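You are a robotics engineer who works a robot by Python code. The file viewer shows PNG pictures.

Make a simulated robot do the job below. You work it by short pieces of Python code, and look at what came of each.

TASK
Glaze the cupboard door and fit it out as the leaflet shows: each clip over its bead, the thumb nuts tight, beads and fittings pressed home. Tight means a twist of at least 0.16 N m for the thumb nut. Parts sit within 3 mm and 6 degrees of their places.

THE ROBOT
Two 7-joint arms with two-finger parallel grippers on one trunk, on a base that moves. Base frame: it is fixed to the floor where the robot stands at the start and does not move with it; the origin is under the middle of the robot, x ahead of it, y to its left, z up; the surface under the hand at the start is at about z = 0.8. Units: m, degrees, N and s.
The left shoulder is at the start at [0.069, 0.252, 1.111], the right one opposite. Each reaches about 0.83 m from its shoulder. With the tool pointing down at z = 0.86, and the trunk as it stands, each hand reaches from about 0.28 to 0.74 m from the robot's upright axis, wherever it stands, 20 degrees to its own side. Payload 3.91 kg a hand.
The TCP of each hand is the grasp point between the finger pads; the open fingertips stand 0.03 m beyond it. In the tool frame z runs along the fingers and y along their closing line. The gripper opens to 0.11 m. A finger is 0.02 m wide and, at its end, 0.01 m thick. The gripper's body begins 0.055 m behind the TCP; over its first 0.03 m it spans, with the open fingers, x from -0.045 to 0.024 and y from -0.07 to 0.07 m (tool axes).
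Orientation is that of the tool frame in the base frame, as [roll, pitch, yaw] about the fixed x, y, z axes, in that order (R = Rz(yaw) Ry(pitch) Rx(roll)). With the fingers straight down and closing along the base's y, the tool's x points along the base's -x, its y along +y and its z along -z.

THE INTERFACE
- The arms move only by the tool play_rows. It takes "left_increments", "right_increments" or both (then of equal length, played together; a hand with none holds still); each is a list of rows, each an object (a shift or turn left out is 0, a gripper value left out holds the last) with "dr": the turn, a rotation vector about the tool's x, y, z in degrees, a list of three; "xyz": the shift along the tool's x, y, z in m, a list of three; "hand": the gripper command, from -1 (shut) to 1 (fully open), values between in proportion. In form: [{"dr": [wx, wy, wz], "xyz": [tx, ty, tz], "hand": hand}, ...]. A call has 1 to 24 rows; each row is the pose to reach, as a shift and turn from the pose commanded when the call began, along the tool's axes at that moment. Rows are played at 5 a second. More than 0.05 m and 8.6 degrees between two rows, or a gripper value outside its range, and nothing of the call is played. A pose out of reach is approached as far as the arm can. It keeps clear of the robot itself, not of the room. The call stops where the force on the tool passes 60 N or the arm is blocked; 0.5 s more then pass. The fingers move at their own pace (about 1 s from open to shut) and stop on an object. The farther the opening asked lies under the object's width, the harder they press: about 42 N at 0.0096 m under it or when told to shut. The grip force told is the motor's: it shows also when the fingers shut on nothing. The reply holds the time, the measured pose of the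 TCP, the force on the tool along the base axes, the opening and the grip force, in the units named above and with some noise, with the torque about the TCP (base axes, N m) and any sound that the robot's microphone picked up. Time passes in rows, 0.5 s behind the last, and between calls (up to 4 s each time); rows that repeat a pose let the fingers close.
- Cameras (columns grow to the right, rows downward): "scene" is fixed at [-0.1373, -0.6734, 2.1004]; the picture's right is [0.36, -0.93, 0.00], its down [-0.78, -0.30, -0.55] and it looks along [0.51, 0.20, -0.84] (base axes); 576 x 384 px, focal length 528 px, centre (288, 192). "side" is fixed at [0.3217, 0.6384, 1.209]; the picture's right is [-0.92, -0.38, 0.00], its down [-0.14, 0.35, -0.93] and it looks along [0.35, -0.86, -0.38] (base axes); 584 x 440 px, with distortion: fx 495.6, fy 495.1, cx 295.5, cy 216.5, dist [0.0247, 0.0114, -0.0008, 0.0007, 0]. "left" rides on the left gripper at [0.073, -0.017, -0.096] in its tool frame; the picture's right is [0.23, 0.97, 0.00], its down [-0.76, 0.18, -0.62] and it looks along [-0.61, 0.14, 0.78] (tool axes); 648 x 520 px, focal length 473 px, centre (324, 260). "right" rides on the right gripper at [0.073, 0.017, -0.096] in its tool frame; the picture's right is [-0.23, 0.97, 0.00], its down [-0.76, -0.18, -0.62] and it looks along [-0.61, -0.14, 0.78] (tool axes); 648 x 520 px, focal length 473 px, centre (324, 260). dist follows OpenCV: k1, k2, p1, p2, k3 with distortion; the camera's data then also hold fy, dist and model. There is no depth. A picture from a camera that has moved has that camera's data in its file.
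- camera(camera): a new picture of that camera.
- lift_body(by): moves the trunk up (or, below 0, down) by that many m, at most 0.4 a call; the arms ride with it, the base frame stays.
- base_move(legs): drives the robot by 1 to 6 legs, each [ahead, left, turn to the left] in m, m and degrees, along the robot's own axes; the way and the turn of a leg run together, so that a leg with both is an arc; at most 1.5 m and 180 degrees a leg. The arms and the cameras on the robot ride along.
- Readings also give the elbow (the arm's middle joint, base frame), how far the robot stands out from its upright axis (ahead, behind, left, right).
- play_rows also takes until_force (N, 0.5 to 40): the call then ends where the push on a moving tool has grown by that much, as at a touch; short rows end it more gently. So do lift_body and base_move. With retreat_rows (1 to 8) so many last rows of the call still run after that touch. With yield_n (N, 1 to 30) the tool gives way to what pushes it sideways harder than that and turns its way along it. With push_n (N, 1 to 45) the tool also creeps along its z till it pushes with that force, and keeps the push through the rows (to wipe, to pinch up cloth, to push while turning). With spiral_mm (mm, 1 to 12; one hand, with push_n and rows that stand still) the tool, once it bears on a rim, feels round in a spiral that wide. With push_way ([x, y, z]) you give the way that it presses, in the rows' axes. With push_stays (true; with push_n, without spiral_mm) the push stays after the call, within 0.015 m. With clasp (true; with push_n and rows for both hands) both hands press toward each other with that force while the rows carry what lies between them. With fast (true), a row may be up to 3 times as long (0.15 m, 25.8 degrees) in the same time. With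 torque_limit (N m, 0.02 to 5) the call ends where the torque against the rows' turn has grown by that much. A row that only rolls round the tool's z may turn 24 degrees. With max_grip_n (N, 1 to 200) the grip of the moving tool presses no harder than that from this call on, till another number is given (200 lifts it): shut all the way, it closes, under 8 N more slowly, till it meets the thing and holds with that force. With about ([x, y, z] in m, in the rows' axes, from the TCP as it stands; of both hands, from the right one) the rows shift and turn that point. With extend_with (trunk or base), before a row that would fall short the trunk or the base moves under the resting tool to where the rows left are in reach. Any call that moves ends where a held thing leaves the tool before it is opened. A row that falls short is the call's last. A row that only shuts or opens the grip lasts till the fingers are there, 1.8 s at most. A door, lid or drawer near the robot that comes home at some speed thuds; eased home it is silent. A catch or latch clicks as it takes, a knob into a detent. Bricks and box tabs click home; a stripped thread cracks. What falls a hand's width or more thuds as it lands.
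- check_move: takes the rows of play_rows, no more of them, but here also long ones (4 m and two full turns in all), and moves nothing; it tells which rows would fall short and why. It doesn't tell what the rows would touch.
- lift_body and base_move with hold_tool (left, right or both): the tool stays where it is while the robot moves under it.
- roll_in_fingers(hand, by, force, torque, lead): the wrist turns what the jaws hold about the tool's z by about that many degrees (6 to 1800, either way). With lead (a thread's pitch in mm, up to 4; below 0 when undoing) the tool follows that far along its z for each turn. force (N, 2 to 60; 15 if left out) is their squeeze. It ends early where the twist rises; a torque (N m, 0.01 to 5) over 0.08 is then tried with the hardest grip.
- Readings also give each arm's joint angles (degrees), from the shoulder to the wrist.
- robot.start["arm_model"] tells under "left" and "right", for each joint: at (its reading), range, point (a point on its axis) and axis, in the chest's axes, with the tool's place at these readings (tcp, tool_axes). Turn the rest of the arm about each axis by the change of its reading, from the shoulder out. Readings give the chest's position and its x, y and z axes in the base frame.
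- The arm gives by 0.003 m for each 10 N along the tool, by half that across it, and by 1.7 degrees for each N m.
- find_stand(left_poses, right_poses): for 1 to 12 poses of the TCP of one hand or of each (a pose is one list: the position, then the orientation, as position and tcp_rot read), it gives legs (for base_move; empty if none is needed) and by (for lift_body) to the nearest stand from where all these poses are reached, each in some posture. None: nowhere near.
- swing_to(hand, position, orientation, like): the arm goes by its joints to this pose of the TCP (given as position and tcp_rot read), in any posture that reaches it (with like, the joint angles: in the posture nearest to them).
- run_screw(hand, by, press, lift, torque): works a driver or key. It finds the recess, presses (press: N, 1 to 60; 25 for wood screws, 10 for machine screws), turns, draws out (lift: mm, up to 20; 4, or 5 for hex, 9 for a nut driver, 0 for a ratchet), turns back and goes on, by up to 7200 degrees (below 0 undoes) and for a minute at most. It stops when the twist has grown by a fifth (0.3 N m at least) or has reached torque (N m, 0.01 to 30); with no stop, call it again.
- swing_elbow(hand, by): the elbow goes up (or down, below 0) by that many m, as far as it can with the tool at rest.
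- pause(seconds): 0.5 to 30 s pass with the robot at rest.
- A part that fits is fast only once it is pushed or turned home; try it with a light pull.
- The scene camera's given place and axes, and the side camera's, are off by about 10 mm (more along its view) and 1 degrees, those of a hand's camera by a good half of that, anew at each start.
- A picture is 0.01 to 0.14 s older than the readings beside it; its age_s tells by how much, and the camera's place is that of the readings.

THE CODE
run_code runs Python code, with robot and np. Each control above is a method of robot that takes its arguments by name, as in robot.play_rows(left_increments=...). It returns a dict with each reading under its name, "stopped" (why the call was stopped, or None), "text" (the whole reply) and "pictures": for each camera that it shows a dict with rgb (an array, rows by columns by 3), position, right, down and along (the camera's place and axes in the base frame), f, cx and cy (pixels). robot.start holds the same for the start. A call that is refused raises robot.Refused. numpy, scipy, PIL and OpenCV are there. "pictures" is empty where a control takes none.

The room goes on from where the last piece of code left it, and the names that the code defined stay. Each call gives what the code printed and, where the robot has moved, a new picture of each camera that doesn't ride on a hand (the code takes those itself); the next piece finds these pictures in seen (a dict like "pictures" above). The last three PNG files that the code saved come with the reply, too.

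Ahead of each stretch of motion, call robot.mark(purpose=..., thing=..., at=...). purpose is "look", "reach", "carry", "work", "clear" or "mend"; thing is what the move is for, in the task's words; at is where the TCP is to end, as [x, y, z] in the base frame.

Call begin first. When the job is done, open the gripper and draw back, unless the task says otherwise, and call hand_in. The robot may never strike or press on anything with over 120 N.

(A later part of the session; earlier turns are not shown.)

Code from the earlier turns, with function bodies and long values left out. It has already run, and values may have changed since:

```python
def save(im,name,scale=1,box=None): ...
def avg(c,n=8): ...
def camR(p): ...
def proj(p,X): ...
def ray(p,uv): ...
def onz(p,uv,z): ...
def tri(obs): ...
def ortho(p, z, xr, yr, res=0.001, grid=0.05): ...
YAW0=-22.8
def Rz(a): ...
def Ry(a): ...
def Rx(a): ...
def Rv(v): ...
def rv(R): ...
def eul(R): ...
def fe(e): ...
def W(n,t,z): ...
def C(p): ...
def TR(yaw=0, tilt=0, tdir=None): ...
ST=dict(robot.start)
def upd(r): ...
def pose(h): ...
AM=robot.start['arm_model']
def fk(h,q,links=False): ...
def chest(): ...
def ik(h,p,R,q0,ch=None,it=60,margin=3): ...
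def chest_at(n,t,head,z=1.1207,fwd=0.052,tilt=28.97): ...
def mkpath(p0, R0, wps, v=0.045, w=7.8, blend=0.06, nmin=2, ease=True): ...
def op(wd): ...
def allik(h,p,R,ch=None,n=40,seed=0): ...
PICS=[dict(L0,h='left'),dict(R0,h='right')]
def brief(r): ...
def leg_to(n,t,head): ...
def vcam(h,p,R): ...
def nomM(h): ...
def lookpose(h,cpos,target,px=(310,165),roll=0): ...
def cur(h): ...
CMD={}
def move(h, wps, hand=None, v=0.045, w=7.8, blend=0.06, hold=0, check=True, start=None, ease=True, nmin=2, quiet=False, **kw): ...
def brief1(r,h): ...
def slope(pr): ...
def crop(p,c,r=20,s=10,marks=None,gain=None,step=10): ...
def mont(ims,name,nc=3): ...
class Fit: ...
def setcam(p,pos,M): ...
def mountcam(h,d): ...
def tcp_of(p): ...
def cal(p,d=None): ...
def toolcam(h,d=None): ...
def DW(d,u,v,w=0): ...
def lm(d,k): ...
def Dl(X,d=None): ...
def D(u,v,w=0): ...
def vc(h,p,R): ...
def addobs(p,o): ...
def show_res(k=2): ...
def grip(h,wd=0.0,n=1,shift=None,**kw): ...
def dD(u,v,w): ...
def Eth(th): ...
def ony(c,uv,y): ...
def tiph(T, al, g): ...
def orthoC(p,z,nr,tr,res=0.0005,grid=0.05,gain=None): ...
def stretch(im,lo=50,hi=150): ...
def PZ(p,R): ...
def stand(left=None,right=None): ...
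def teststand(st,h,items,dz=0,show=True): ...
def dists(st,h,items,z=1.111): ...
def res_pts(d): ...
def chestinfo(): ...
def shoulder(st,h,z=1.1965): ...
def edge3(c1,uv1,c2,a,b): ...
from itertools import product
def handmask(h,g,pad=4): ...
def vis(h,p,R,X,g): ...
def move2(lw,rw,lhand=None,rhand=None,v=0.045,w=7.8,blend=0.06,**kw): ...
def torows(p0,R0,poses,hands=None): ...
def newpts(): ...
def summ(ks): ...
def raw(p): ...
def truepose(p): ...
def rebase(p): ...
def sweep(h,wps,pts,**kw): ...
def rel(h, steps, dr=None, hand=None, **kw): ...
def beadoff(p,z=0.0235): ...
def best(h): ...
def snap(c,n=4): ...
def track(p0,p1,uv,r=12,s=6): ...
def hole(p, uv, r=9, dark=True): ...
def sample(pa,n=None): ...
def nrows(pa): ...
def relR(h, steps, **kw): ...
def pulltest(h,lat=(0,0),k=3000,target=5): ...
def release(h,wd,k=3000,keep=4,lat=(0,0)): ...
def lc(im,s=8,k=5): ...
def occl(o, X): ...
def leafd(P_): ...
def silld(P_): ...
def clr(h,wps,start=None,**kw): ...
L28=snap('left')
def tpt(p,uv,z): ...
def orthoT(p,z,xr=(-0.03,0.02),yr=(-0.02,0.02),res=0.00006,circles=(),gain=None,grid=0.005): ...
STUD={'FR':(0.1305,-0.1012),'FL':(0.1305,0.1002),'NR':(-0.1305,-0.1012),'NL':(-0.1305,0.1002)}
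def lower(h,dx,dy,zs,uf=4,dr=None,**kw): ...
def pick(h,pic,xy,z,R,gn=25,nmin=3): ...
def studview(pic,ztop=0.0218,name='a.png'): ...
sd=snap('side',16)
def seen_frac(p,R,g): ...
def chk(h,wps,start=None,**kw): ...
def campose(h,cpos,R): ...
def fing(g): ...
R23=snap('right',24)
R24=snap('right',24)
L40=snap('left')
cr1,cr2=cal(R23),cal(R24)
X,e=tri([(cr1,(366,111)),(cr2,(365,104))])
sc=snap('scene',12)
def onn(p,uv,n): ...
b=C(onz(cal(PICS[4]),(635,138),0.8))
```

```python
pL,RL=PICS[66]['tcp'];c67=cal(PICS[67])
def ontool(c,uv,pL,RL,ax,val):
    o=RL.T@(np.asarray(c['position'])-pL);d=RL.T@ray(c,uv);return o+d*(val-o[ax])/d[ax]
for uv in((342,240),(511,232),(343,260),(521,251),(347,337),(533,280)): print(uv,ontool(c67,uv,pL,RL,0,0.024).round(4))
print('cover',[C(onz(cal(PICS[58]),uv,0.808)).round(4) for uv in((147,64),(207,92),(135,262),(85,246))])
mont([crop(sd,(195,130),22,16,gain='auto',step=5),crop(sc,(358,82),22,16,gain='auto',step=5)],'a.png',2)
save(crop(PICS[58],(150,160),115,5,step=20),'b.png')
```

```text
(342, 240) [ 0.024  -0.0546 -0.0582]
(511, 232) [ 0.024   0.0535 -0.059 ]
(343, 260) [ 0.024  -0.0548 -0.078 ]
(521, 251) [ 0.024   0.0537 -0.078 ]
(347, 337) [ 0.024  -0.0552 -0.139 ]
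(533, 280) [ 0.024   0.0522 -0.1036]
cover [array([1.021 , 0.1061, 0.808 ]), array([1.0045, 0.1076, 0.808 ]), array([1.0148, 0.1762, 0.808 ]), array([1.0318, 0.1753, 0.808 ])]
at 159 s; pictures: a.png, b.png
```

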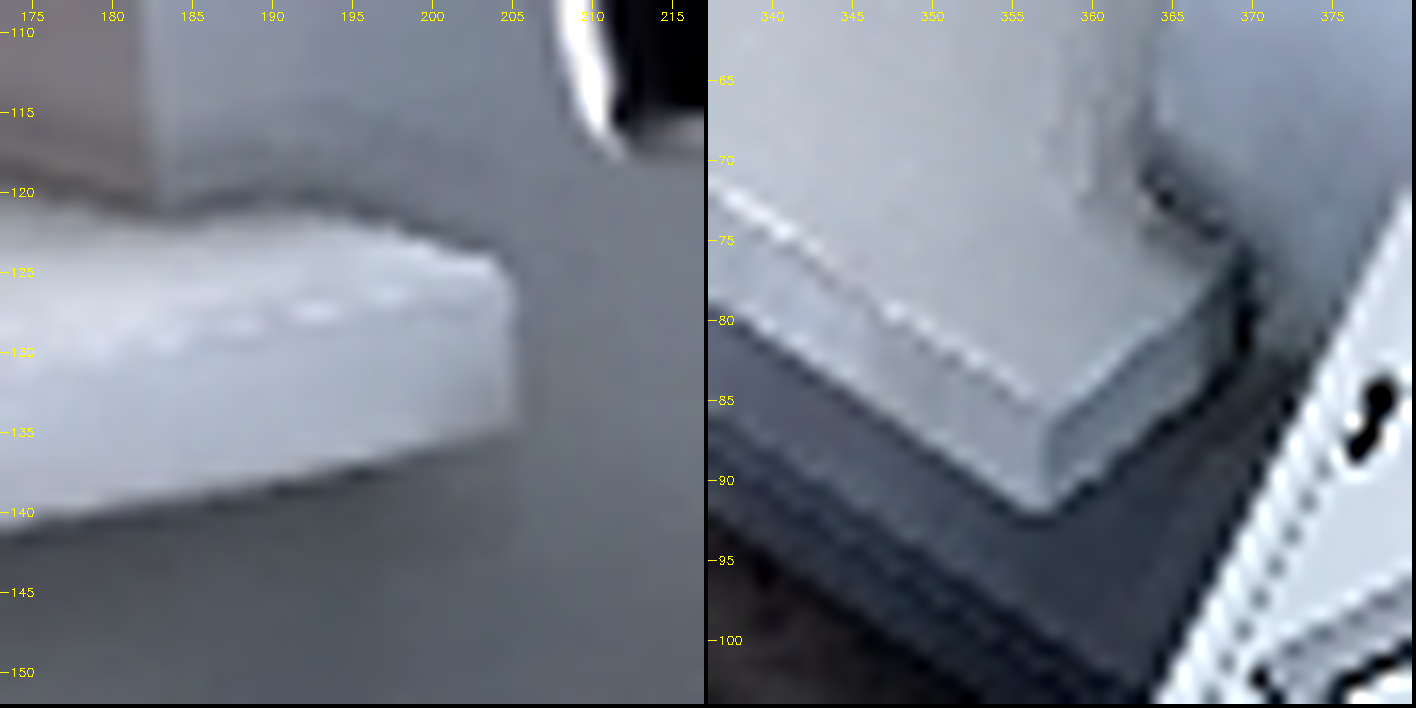

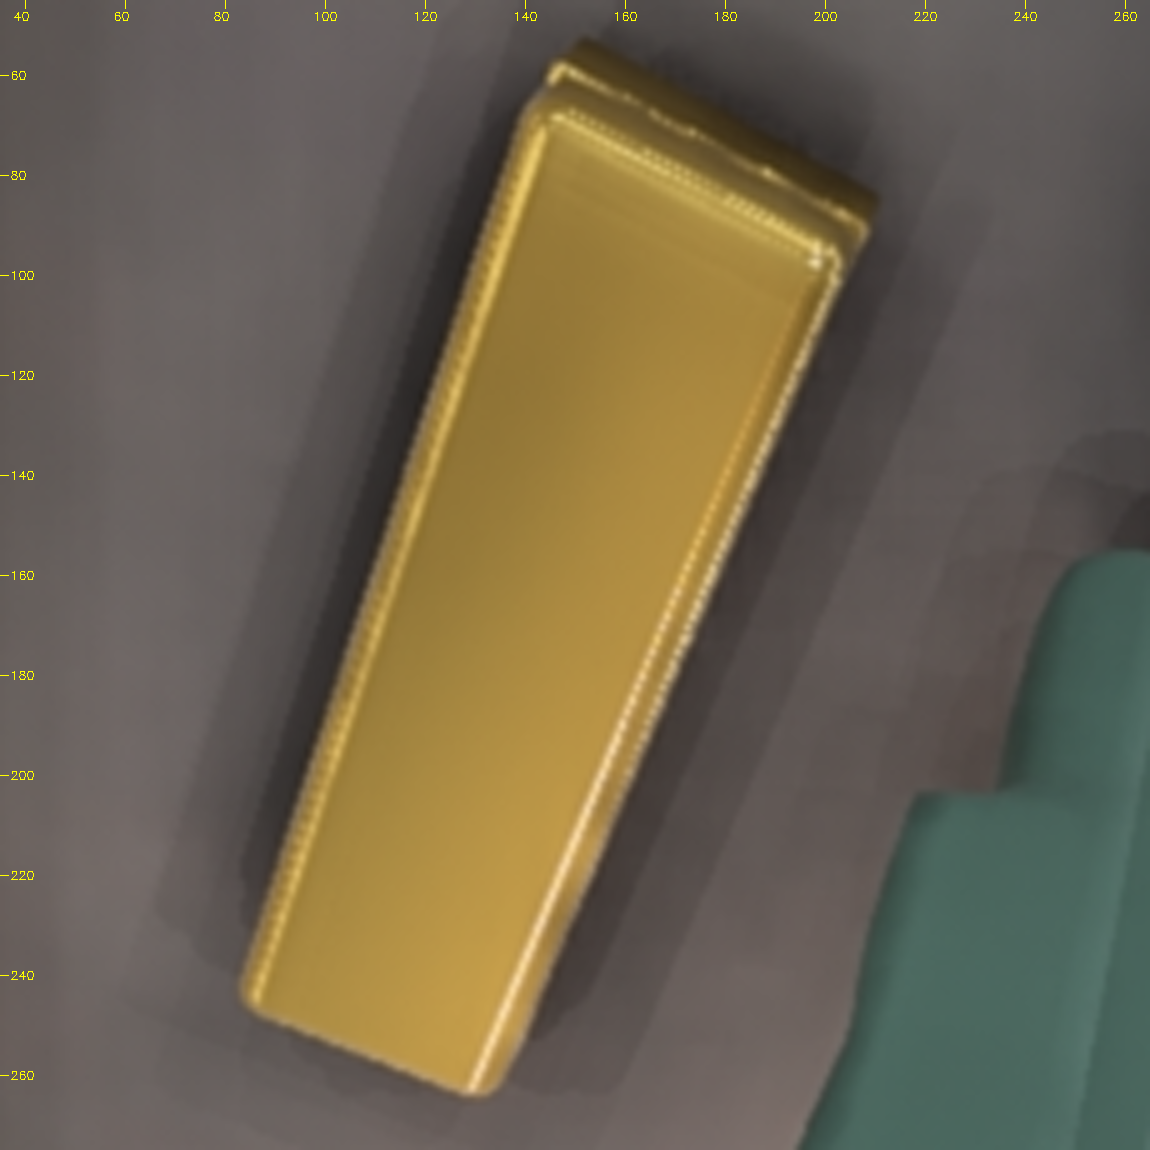

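```python
for a,b in(((205,135),(356.5,92.3)),((204.5,125.5),(357,86))):
    X,e=tri([(cal(sd),a),(cal(sc),b)]);print('sill',C(X).round(3),e)
HP={h:np.array([[x,y,z] for x in(-0.045,0.024) for y in(-0.056,0,0.056) for z in(-0.055,-0.085,-0.11)]+[[0.084+x,s*0.0195+y,-0.11+z] for x,y,z in product((-0.02,0.022),(-0.018,0.018),(-0.022,0.022))]+[[0.045*np.cos(a),0.045*np.sin(a),z] for a in np.arange(0,6.28,0.5) for z in(-0.13,-0.16,-0.2,-0.24)]) for h,s in(('left',-1),('right',1))}
CMD['left']=best('left');CMD['right']=best('right')
itL=[('bar',W(1.061,0.148,0.834),TR(270,8,0)),('ins',W(1.025,0.073,0.834),TR(221)),('nutB',W(1.02,-0.042,0.833),TR(180,10,0)),('nutC',W(1.045,-0.08,0.833),TR(140,20,-40)),('nutA',W(0.974,0.266,0.833),TR(150)),('NR',D(*STUD['NR'],0.04),TR(0)),('cupR',D(0.174,-0.2,0.09),TR(180)),('hA',W(0.574,0.369,0.88),TR(130))]
itR=[('nutD',W(0.505,-0.469,0.833),TR(-60)),('NR',D(*STUD['NR'],0.045),TR(-90)),('NL',D(*STUD['NL'],0.045),TR(-90))]
for st in((0.177,-0.054,-55),(0.177,-0.06,-50)):
    print(shoulder(st,'left',1.111).round(3),dists(st,'left',itL),dists(st,'right',itR))
    teststand(st,'left',itL,dz=-0.085);teststand(st,'right',itR,dz=-0.085)
print(ST['stands out'],ST['robot x, y, heading'])
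```

```text
sill [ 1.12  -0.033  0.9  ] [array([0., 0.]), array([ 0., -0.])]
sill [ 1.119 -0.031  0.926] [array([-0.2, -0.2]), array([-0. ,  0.2])]
[0.423 0.034 1.111] {'bar': 0.628, 'ins': 0.609, 'nutB': 0.576, 'nutC': 0.585, 'nutA': 0.604, 'NR': 0.315, 'cupR': 0.587, 'hA': 0.37} {'nutD': 0.546, 'NR': 0.562, 'NL': 0.602}
(0.177, -0.054, -55) -0.085 
     bar: (row 2: joint 7 at its end (1 is at the shoulder); short by 0.267 m and 32.0 degrees; another posture of the arm reaches the last pose; with extend_with the robot looks f
     ins: (row 1: joint 7 at its end (1 is at the shoulder); short by 0.026 m and 6.0 degrees; another posture of the arm reaches the last pose; with extend_with the robot looks fo
     nutB: (row 1: joint 7 at its end (1 is at the shoulder); short by 0.042 m and 13.0 degrees; another posture of the arm reaches the last pose; with extend_with the robot looks f
     cupR: (row 1: joint 7 at its end (1 is at the shoulder); short by 0.013 m and 5.0 degrees; another posture of the arm reaches the last pose; with extend_with the robot looks fo
     hA: (row 1: joint 4 at its end (1 is at the shoulder); short by 0.235 m and 62.0 degrees; another posture of the arm reaches the last pose; with extend_with the robot looks f
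(0.177, -0.054, -55) -0.085 
     NR: (row 2: the arm would meet the robot's body; short by 0.042 m and 13.0 degrees; no clear posture reaches the last pose from here; it does with the base 0.071 m ahead and 
     NL: (row 2: the arm would meet the robot's body; short by 0.178 m and 42.0 degrees; no clear posture reaches the last pose from here; it does with the base 0.0 m ahead and 0.
[0.414 0.049 1.111] {'bar': 0.634, 'ins': 0.617, 'nutB': 0.587, 'nutC': 0.596, 'nutA': 0.607, 'NR': 0.332, 'cupR': 0.603, 'hA': 0.36} {'nutD': 0.522, 'NR': 0.545, 'NL': 0.593}
(0.177, -0.06, -50) -0.085 
     bar: (row 2: joint 7 at its end (1 is at the shoulder); short by 0.257 m and 34.0 degrees; the last pose is in reach with the trunk moved by -0.05 m; with extend_with the robo
     ins: (row 1: joint 7 at its end (1 is at the shoulder); short by 0.026 m and 6.0 degrees; another posture of the arm reaches the last pose; with extend_with the robot looks fo
     nutB: (row 1: joint 7 at its end (1 is at the shoulder); short by 0.039 m and 13.0 degrees; another posture of the arm reaches the last pose; with extend_with the robot looks f
     cupR: (row 1: joint 7 at its end (1 is at the shoulder); short by 0.013 m and 5.0 degrees; another posture of the arm reaches the last pose; with extend_with the robot looks fo
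     hA: (row 1: joint 4 at its end (1 is at the shoulder); short by 0.22 m and 59.0 degrees; another posture of the arm reaches the last pose; with extend_with the robot looks fo
(0.177, -0.06, -50) -0.085 
     NR: (row 2: the arm would meet the robot's body; short by 0.01 m and 4.0 degrees; no clear posture reaches the last pose from here; it does with the base 0.071 m ahead and 0.
     NL: (row 2: the arm would meet the robot's body; short by 0.166 m and 43.0 degrees; no clear posture reaches the last pose from here; it does with the base 0.0 m ahead and 0.
[0.439, 0.28, 0.603, 0.581] [0.1473, -0.1201, -60.4]
at 159 s; pictures: scene, side
```

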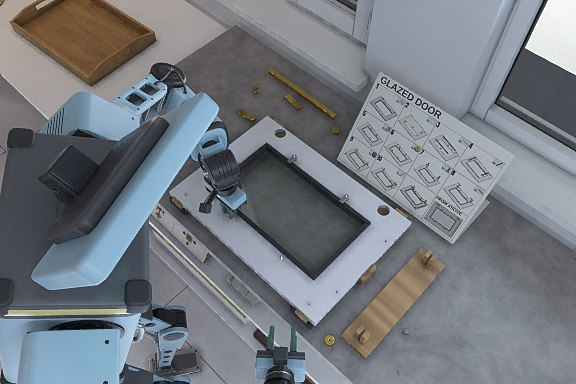

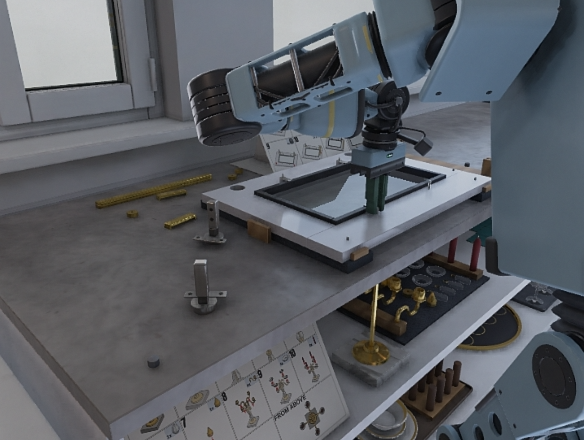

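```python
print(AM['right']['range'],AM['left']['range'])
cp0,cR0=chest();print(cp0,cR0.round(3))
x,y,hd=ST['robot x, y, heading'];b0=C(np.array([x,y,0.]));print(b0,hd-YAW0)
def chestat(st,z):
    # chest pose for a stand, trunk height by shoulder z (between the two known heights)
    k=(z-1.111)/0.0855;a=np.radians(28.97+k*(PITCH0-28.97));f=0.052+k*(F0-0.052);zz=1.1207+k*(cp0[2]-1.1207)
    Rh=Rz(YAW0+st[2]);return W(st[0],st[1],0)+Rh@np.array([f,0,zz]),Rh@Rv(np.array([0,np.degrees(a),0]))
PITCH0=np.degrees(np.arcsin(-cR0[2,0]));F0=(Rz(-hd)@(cp0-np.array([x,y,0])))[0];print(PITCH0,F0)
q=np.array(ST['right_joint angles']);pR,RR=best('right')
for s in np.linspace(0,1,6):
    st=(0.182,-0.054+0.189*s,-37.5-22.5*s);q,e1,e2,ps=ik('right',pR,RR,q,ch=chestat(st,1.1965));print(q.round(0),round(e1,4),round(e2,1))
for z in(1.15,1.111):
    q,e1,e2,ps=ik('right',pR,RR,q,ch=chestat(st,z));print(q.round(0),round(e1,4),round(e2,1),C(ps[3]).round(2))
```

```text
[[-66.0, 170.0], [-23.0, 147.0], [-147.0, 147.0], [2.0, 144.0], [-164.0, 164.0], [-115.0, 115.0], [-172.0, 172.0]] [[-66.0, 170.0], [-23.0, 147.0], [-147.0, 147.0], [2.0, 144.0], [-164.0, 164.0], [-115.0, 115.0], [-172.0, 172.0]]
[ 0.1552 -0.1458  1.2059] [[ 0.465  0.869  0.168]
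 [-0.817  0.494 -0.296]
 [-0.34   0.     0.94 ]]
[ 0.1823 -0.0536  0.    ] -37.599999999999994
19.876874070078834 0.026248160434299575
[  91.   54. -120.  109. -153.  -17. -153.] 0.0 0.0
[  98.   47. -127.  100. -155.  -26. -146.] 0.0001 0.0
[ 101.   40. -130.   89. -157.  -35. -140.] 0.0001 0.0
[ 102.   32. -132.   77. -158.  -44. -135.] 0.0001 0.0
[ 100.   23. -133.   61. -160.  -55. -130.] 0.0 0.0
[  94.   10. -133.   35. -161.  -70. -124.] 0.0 0.0
[ 109.   18. -133.   55. -161.  -62. -124.] 0.0 0.0 [ 0.08 -0.36  1.1 ]
[ 120.   21. -134.   65. -161.  -57. -122.] 0.0 0.0 [ 0.07 -0.38  1.1 ]
at 159 s; pictures: none, as the robot has not moved
```

```python
robot.mark(purpose='clear',thing='clip',at=[float(x) for x in CMD['left'][0]+[0,0,0.04]])
r=grip('left',0.028);CMD['left']=best('left')
wps=[(CMD['left'][0]+[0,0,0.04],TR(0)),(W(0.70,0.04,0.95),TR(35)),(W(0.897,0.259,0.965),TR(102))]
robot.mark(purpose='reach',thing='brass bar (to rake the clip out from under the door)',at=[float(x) for x in W(1.061,0.148,0.834)])
r=move('left',wps)
L41=snap('left')
r=robot.lift_body(by=-0.085,hold_tool='both');brief(r);CMD.clear()
save(np.clip(L41['rgb']*1.3,0,255).astype(np.uint8),'a.png',1.5)
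```

```text
t 160.0 stopped: None | left C [ 0.571  -0.0405  0.8714] rot [-180.0, -0.2, 157.2] F(C) [-0.6 -0.1 -0.5] T(C) [ 0.01  0.   -0.02] open 0.0279 0.1 q [61.7, 62.2, -67.4, 137.5, -119.6, 91.0, -71.8] chest [0.1554, -0.1458, 1.2059]
  > left joints allow a turn about the tool's z of: [100.0, -260.0]
t 163.5 stopped: None | left C [0.8979 0.2588 0.9665] rot [179.9, -0.5, -100.9] F(C) [ 1.   0.1 -0.2] T(C) [-0.   -0.02 -0.03] open 0.0279 0.1 q [63.8, 86.7, -48.1, 73.0, -90.7, 85.2, -55.2] chest [0.1553, -0.1458, 1.2059]
  > left joints allow a turn about the tool's z of: [110.0, -220.0]
t 165.5 stopped: None
  left C [0.8978 0.257  0.9666] rot [180.0, -0.3, -101.2] F [0.0, -0.5, -0.5] T [0.0, 0.01, 0.0] open 0.0279 0.1 q [76.2, 92.8, -40.3, 77.9, -89.2, 96.6, -54.6]
  right C [ 0.4201 -0.3896  0.8454] rot [-179.8, 68.2, -161.6] F [0.3, -0.4, -0.2] T [-0.01, 0.0, 0.0] open 0.0406 0.0 q [116.6, 60.8, -126.2, 125.7, -152.9, -9.5, -145.9]
at 165 s; pictures: scene, side, a.png
```

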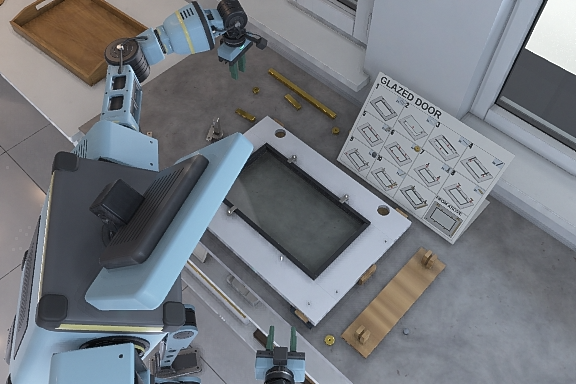

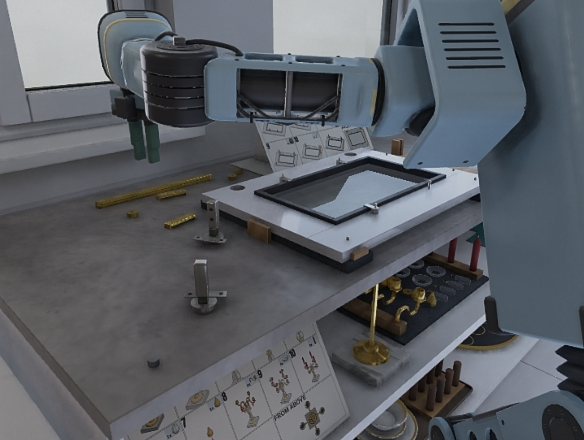

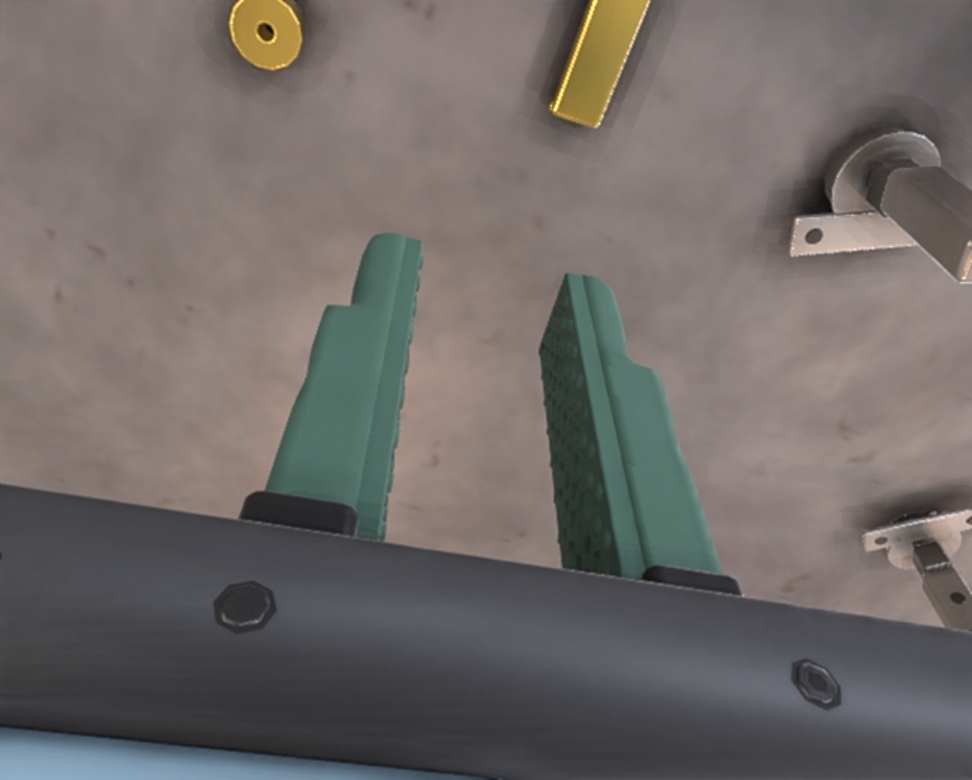

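```python
lg=leg_to(0.178,0.135,-60);print(lg)
r=robot.base_move(legs=[lg],hold_tool='right');brief(r);CMD.clear()
def where():
    x,y,hd=ST['robot x, y, heading'];b=C(np.array([x,y,0.]));cp,cR=chest()
    sh={h:C(cp+cR@np.array(AM[h]['point'][1])).round(3) for h in('left','right')};print('base',b[:2].round(3),round(hd-YAW0,1),sh,'elbows',C(ST['left_elbow']).round(2),C(ST['right_elbow']).round(2));return sh
SH=where()
L42=snap('left');R25=snap('right',12)
save(np.clip(L42['rgb']*1.3,0,255).astype(np.uint8),'a.png',1.5);save(np.clip(R25['rgb']*1.4,0,255).astype(np.uint8),'c.png',2.5,box=(0,0,648,300))
```

```text
[-0.1457105926113419, 0.1217669404778832, -22.4]
t 169.8 stopped: None
  left C [0.9576 0.1488 0.9655] rot [179.9, -0.3, -123.3] F [-0.3, 0.0, -0.5] T [-0.01, -0.02, 0.0] open 0.0279 0.0 q [76.1, 92.7, -40.4, 77.9, -89.2, 96.5, -54.6]
  right C [ 0.418  -0.3899  0.8453] rot [179.9, 67.9, -161.8] F [0.4, -0.4, -0.2] T [0.02, -0.03, 0.0] open 0.0406 0.1 q [121.4, 20.5, -134.2, 65.8, -160.2, -57.0, -121.8]
base [0.174 0.132] -59.9 {'left': array([0.427, 0.197, 1.106]), 'right': array([-0.009, -0.055,  1.106])} elbows [0.72 0.35 1.12] [ 0.07 -0.38  1.1 ]
at 170 s; pictures: scene, side, a.png, c.png
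```

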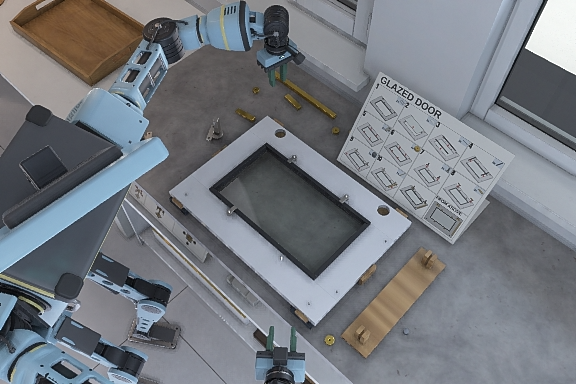

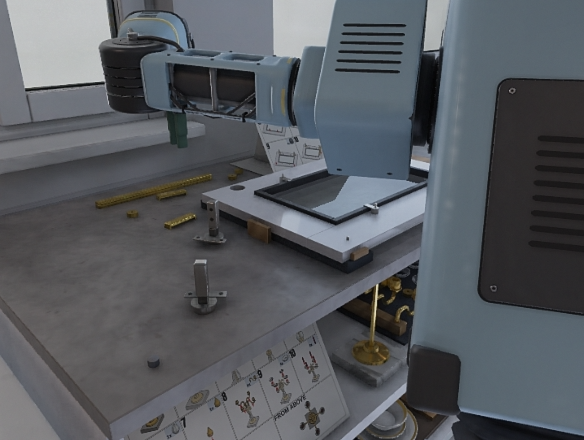

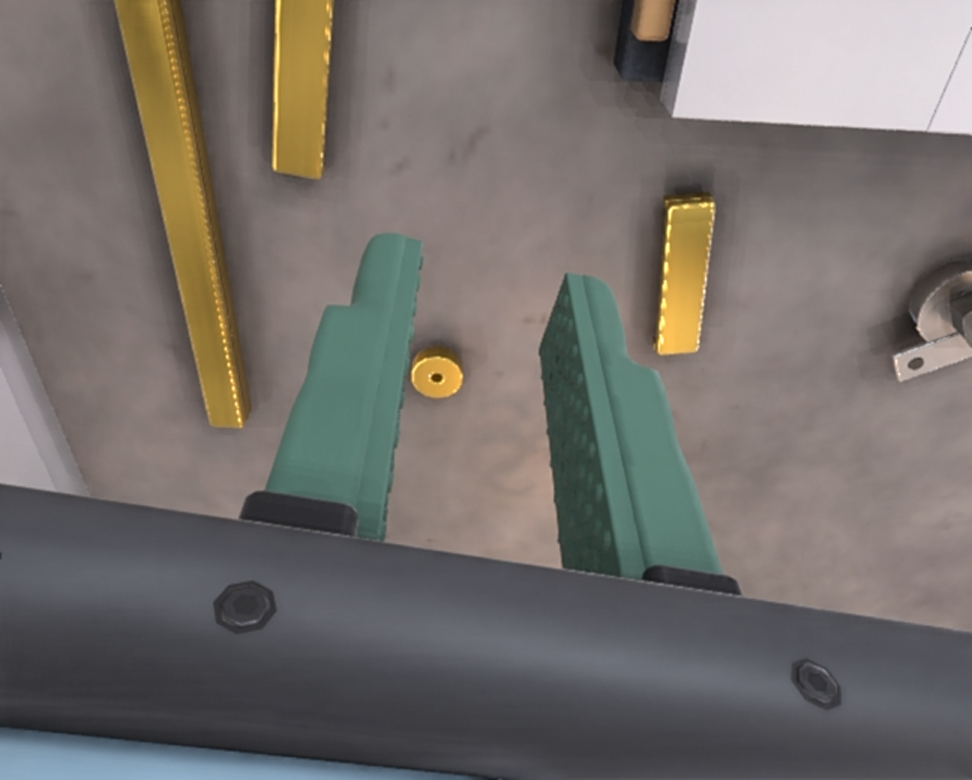

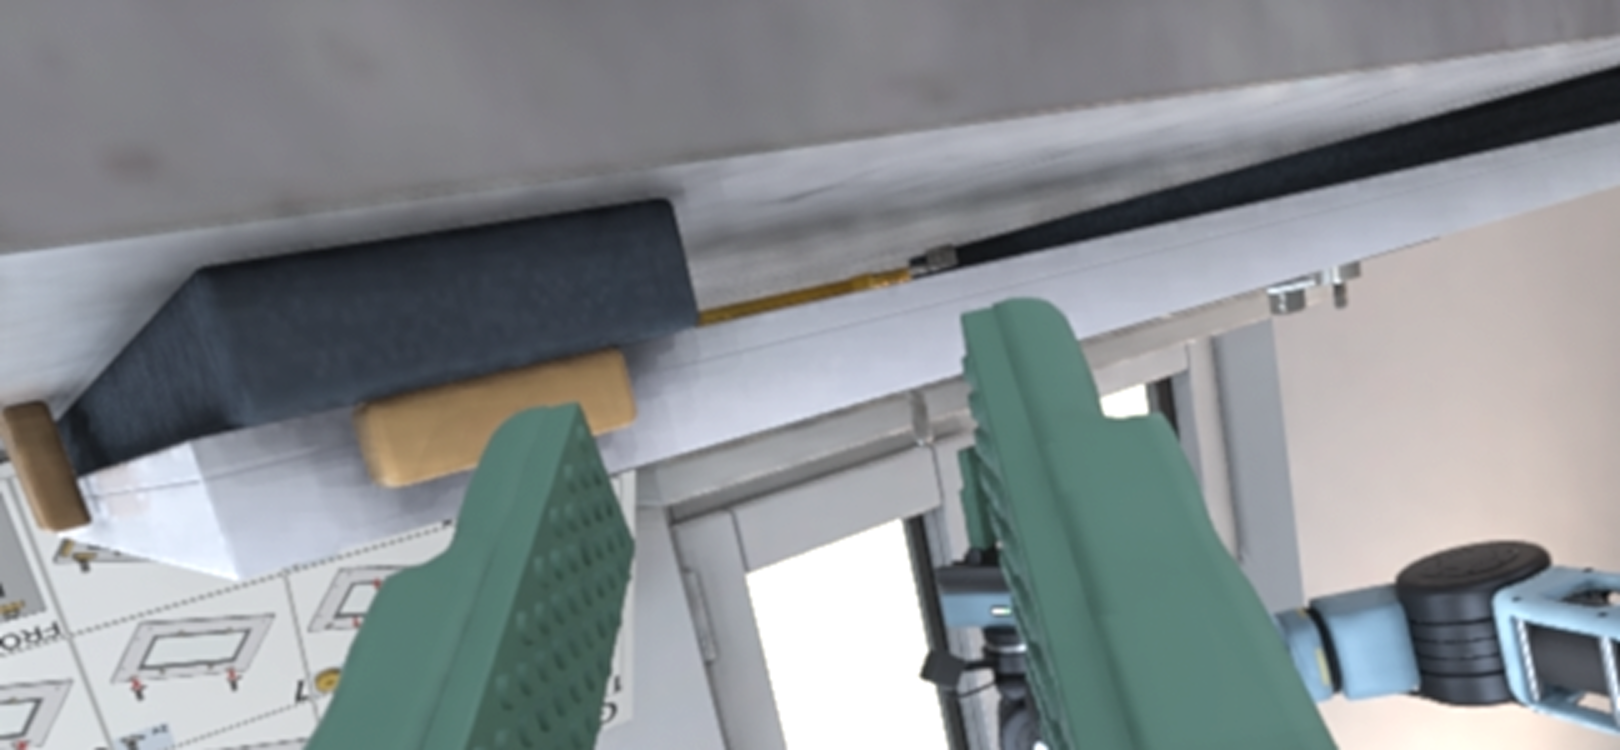

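```python
c42=cal(L42)
print('door corner',C(onz(c42,(448.5,77.5),D(0,0,0)[2])),C(D(0.198,0.28,0)))
print('wall',[C(onz(c42,uv,0.80)).round(4) for uv in((59,328),(2,193))])
mont([orthoC(c42,0.814,(1.03,1.17),(0.09,0.33),0.00025,grid=0.01,gain=0.8),orthoC(c42,0.808,(0.84,1.05),(0.09,0.33),0.00025,grid=0.01,gain=0.8)],'a.png',1)
```

```text
door corner [0.8988 0.1396 0.8376] [0.8997 0.1396 0.8376]
wall [array([1.1561, 0.3607, 0.8   ]), array([1.1563, 0.2371, 0.8   ])]
at 170 s; pictures: a.png
```

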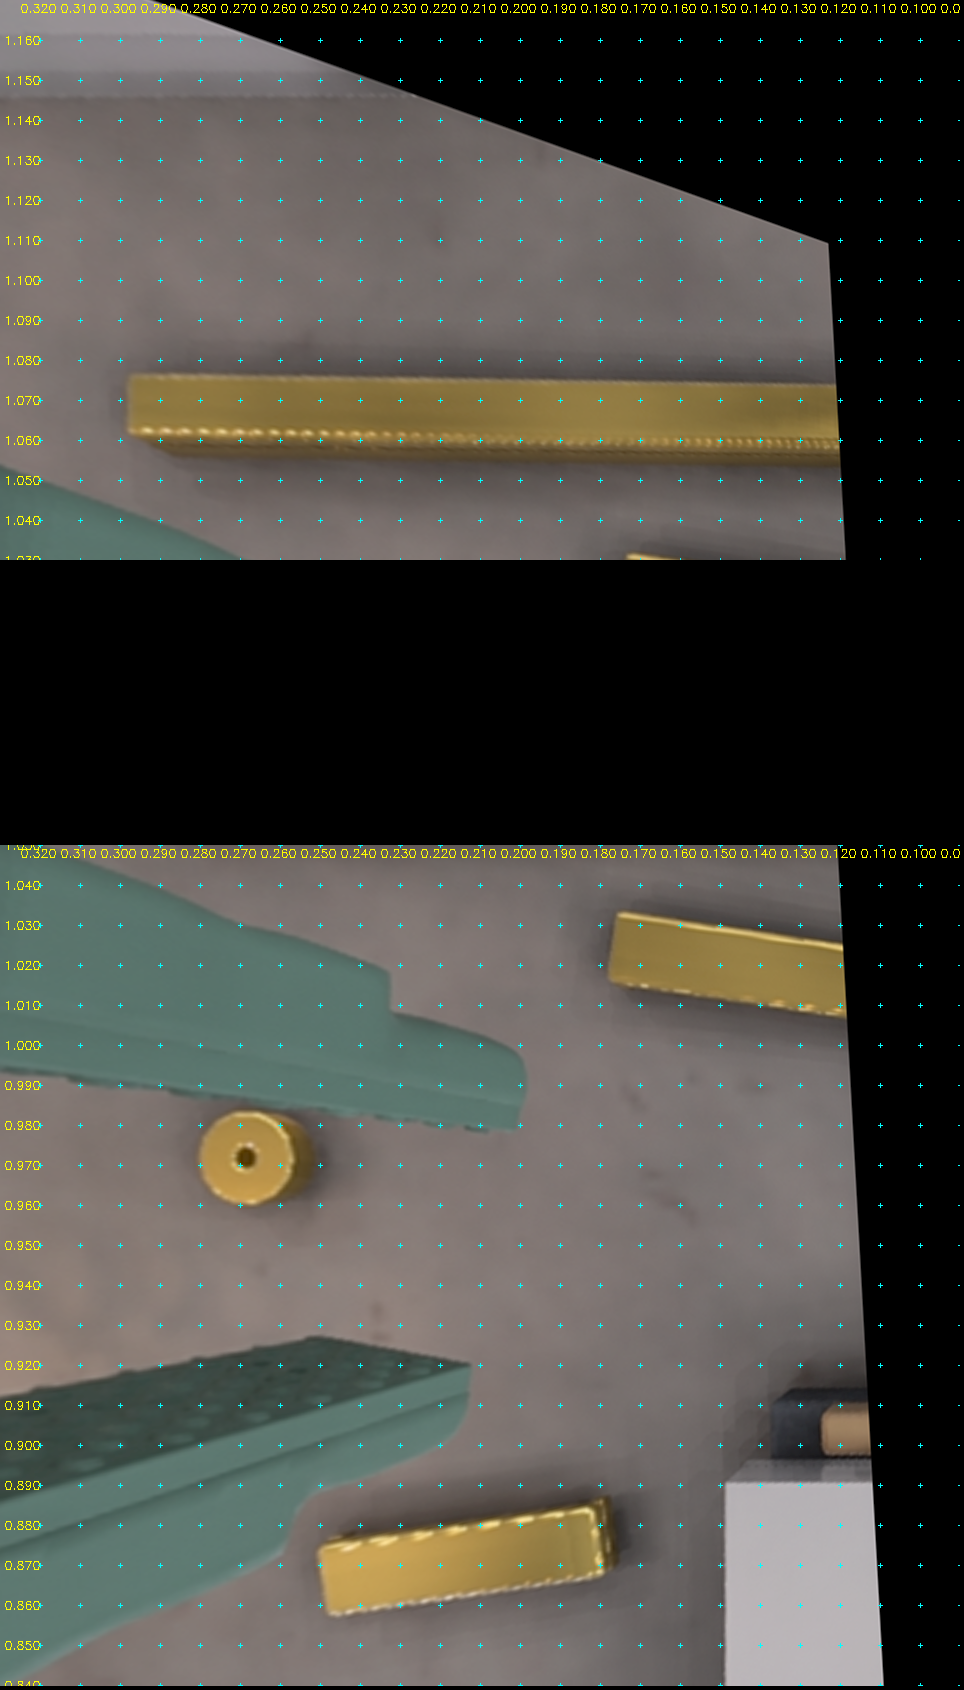

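```python
CMD['left']=best('left')
Rb=TR(89.2,10,-0.8);pb=W(1.0669,0.148,0.8062)-Rb[:,2]*0.03
wps=[(pb-Rb[:,2]*0.05,Rb),(pb,Rb)]
clr('left',wps);chk('left',wps)
r=move('left',wps,hand=0.026)
L43=snap('left');print(C(L43['tcp'][0]),C(pb))
mont([orthoC(cal(L43),0.814,(1.02,1.11),(0.11,0.21),0.00015,grid=0.01,gain=0.8),L43['rgb']],'a.png',2)
```

```text
min leaflet (np.float64(0.76), 0.16) min sill/wall (np.float64(2.0), 0.014) rows 7
left 7 rows: every row is in reach
t 171.7 stopped: None | left C [1.0617 0.1467 0.8377] rot [-170.0, 0.0, -113.7] F(C) [ 0.2  0.6 -0.6] T(C) [0.01 0.   0.02] open 0.0259 0.1 q [75.8, 73.9, -41.4, 47.8, -107.1, 78.5, -61.1] chest [0.2172, 0.0024, 1.1161]
  > left joints allow a turn about the tool's z of: [110.0, -230.0]
[1.0616 0.1469 0.837 ] [1.0617 0.1481 0.8357]
at 172 s; pictures: scene, side, a.png
```

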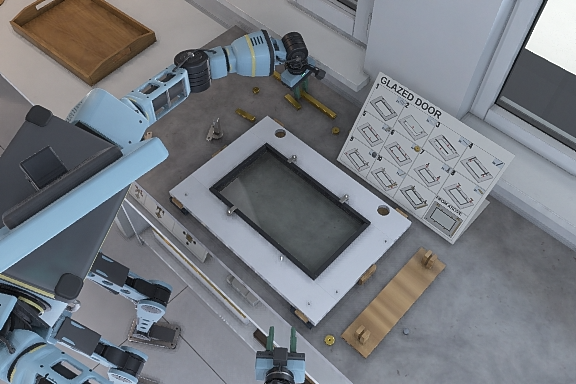

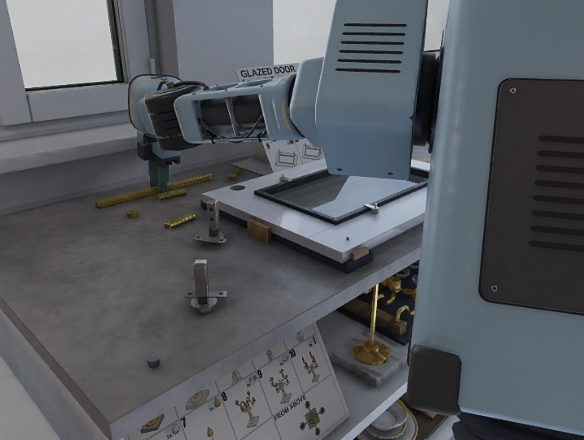

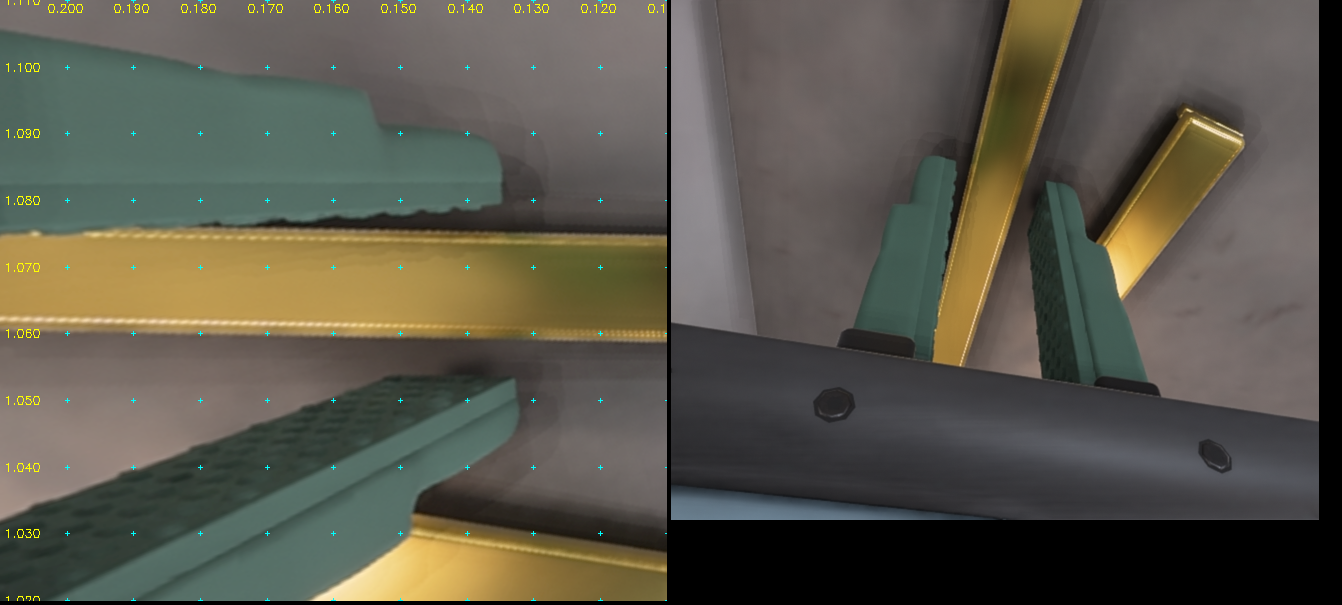

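```python
r=grip('left',0.0,n=1,shift=(0,0,0.002),max_grip_n=200)
L44=snap('left');print(C(L44['tcp'][0]))
mont([orthoT(L44,0.022,xr=(-0.05,0.05),yr=(-0.025,0.025),res=0.00012,grid=0.01),L44['rgb']],'a.png',2)
```

```text
t 172.3 stopped: None | left C [1.0599 0.1465 0.8378] rot [-170.0, 0.0, -113.7] F(C) [-2.4 -0.2  4.8] T(C) [ 0.    0.1  -0.01] open 0.0155 42.2 q [75.8, 74.0, -41.4, 47.8, -107.0, 78.6, -61.1] chest [0.2161, 0.001, 1.115]
  > left joints allow a turn about the tool's z of: [110.0, -230.0]
[1.0601 0.1467 0.8374]
at 172 s; pictures: scene, side, a.png
```

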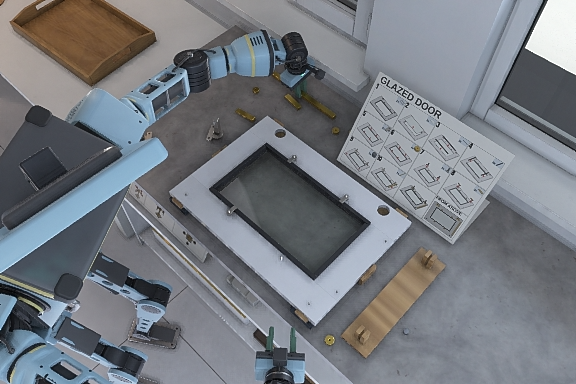

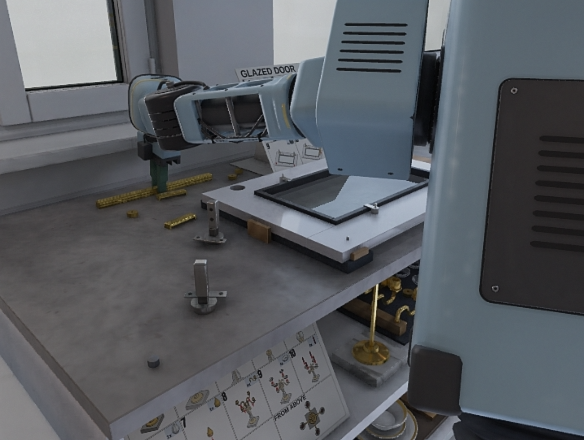

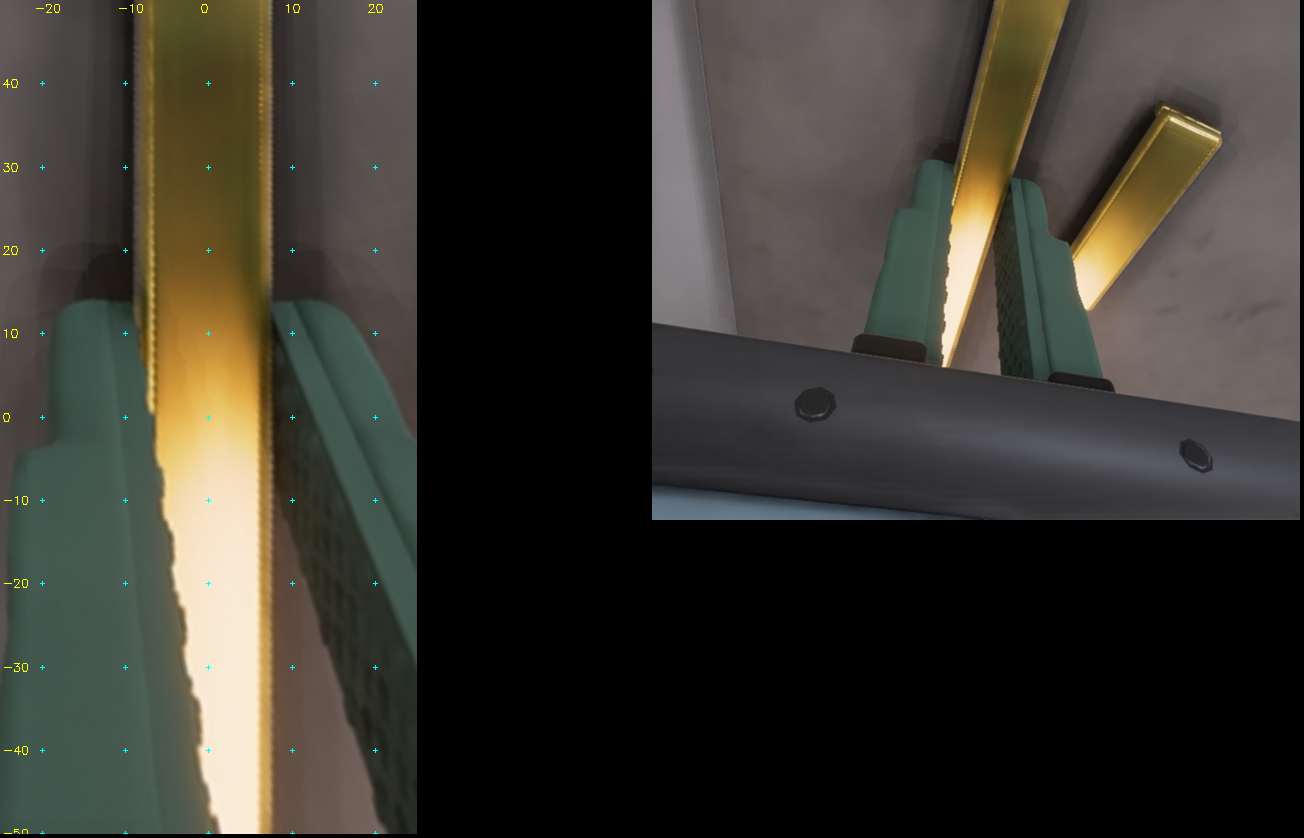

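```python
def barpose(n,t,az,zb=0.8): return W(n+0.1487*np.cos(np.radians(az)),t+0.1487*np.sin(np.radians(az)),zb+0.0365),TR(az)
p0,R0=CMD['left']
wps=[(p0-R0[:,2]*0.026,R0),barpose(0.975,-0.015,64,0.824),barpose(0.914,-0.025,41,0.822),barpose(0.914,-0.025,41,0.806)]
clr('left',wps,w=6,blend=0.02);sweep('left',wps,[(0.1487,0,0.0365),(0,0,0.0365),(-0.1513,0,0.0365)],w=6,blend=0.02)
robot.mark(purpose='carry',thing='brass bar (to rake the clip out from under the door)',at=[float(x) for x in wps[-1][0]])
r=move('left',wps,w=6,blend=0.02)
L45=snap('left');R26=snap('right',12)
save(np.clip(R26['rgb']*1.4,0,255).astype(np.uint8),'c.png',5,box=(250,70,450,170));save(L45,'a.png',1.3)
```

```text
min leaflet (np.float64(4.0), 0.099) min sill/wall (np.float64(1.65), 0.012) rows 12
1.03 [[1.059, -0.002, 0.821], [1.063, 0.147, 0.821], [1.068, 0.298, 0.821]]
1.24 [[1.04, -0.007, 0.822], [1.058, 0.141, 0.823], [1.076, 0.291, 0.825]]
1.44 [[1.023, -0.011, 0.822], [1.053, 0.135, 0.824], [1.085, 0.283, 0.825]]
1.65 [[1.005, -0.013, 0.822], [1.049, 0.129, 0.824], [1.093, 0.273, 0.825]]
1.85 [[0.988, -0.015, 0.823], [1.044, 0.123, 0.824], [1.101, 0.263, 0.825]]
2.06 [[0.971, -0.016, 0.824], [1.039, 0.116, 0.824], [1.109, 0.25, 0.824]]
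2.3 [[0.955, -0.02, 0.823], [1.036, 0.105, 0.823], [1.118, 0.232, 0.823]]
2.54 [[0.94, -0.023, 0.823], [1.033, 0.094, 0.823], [1.127, 0.212, 0.823]]
2.78 [[0.926, -0.024, 0.822], [1.029, 0.083, 0.822], [1.134, 0.192, 0.822]]
2.95 [[0.917, -0.025, 0.821], [1.027, 0.075, 0.821], [1.139, 0.177, 0.821]]
3.74 [[0.914, -0.025, 0.81], [1.026, 0.073, 0.81], [1.14, 0.172, 0.81]]
4.0 [[0.914, -0.025, 0.806], [1.026, 0.073, 0.806], [1.14, 0.172, 0.806]]
t 175.0 stopped: None | left C [1.026  0.0717 0.8422] rot [179.9, 0.2, -161.8] F(C) [ 0.6  0.  -0.7] T(C) [0.   0.   0.02] open 0.0154 42.4 q [87.3, 65.0, -45.4, 43.8, -110.0, 90.9, -105.7] chest [0.2171, 0.0014, 1.115]
  > left joints allow a turn about the tool's z of: [60.0, -280.0]
at 175 s; pictures: scene, side, c.png, a.png
```

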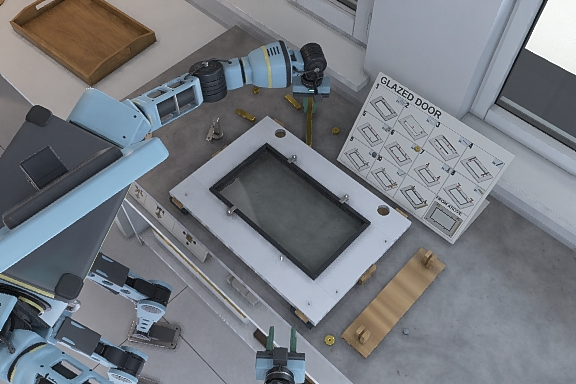

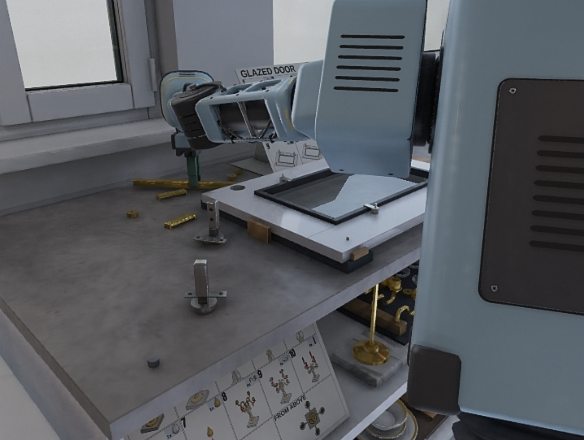

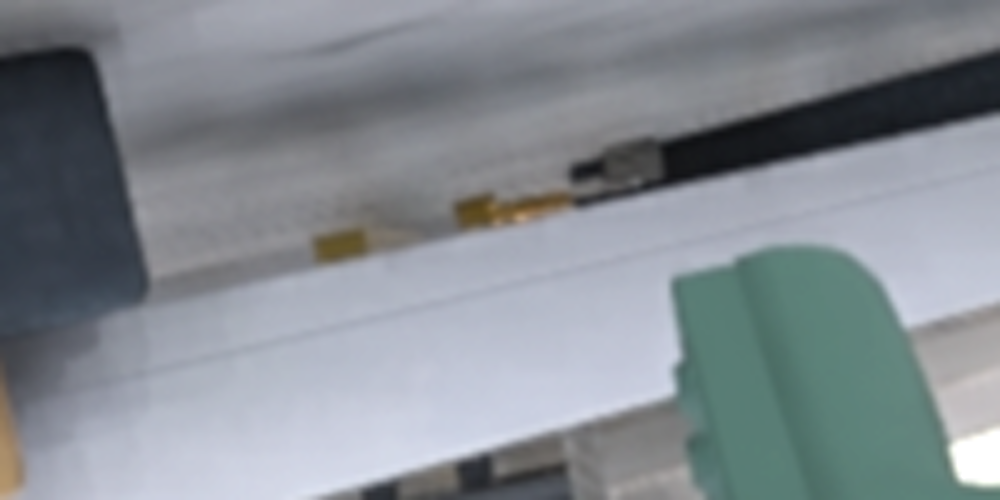

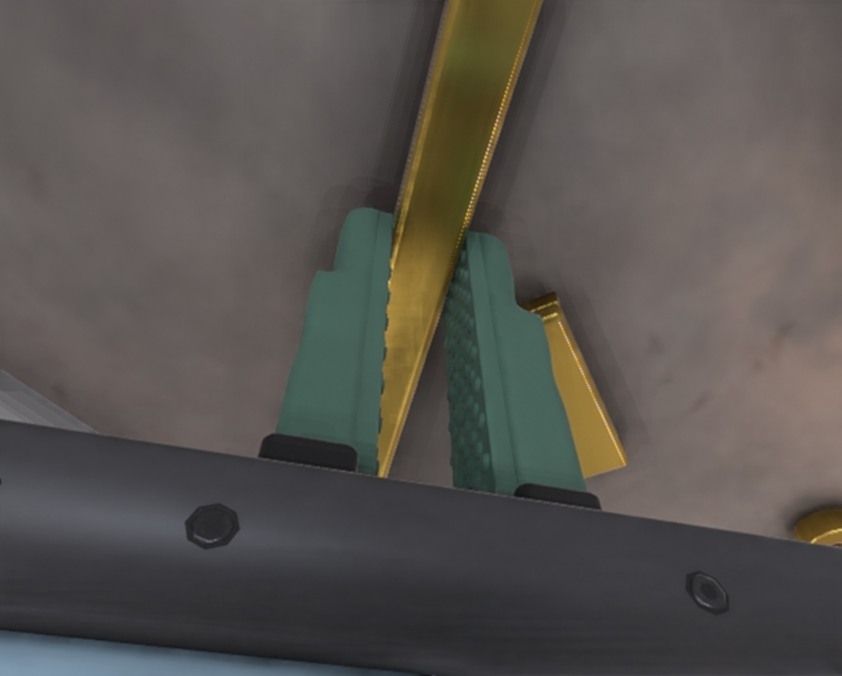

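```python
r=lower('left',0,0,[0.002,0.004,0.006,0.008,0.010],uf=3)
R27=snap('right',12);print(C(CMD['left'][0]))
tip=CMD['left'][0]+CMD['left'][1]@np.array([0.1487,0,0]);c=C(tip)
m=proj(cal(R27),np.array([W(c[0],c[1],0.80),W(c[0],c[1],0.814),W(0.832,0.018,0.80),W(0.832,0.018,0.811)]))
mont([crop(R26,(355,108),30,12,marks=m,gain='auto',step=5),crop(R27,(355,108),30,12,marks=m,gain='auto',step=5)],'a.png',2)
```

```text
t 176.6 stopped: stopped in row 5 (left hand): the force on the tool changed by as much as was asked; the commanded pose now lies on the row's line, as far along as the tool got | left C [1.0267 0.0715 0.8376] rot [179.8, 0.0, -161.8] F(C) [ 0.2 -0.   0.4] T(C) [-0.04  0.09  0.01] open 0.0154 41.6 q [87.2, 64.4, -45.4, 42.5, -110.0, 90.2, -106.4] chest [0.2169, 0.0014, 1.115]
  > left joints allow a turn about the tool's z of: [60.0, -280.0]
  > stopped in row 5 (left hand): the force on the tool changed by as much as was asked; the commanded pose now lies on the row's line, as far along as the tool got
   door-local [ 0.325   0.213  -0.0004]
[1.0266 0.0725 0.8372]
at 177 s; pictures: scene, side, a.png
```

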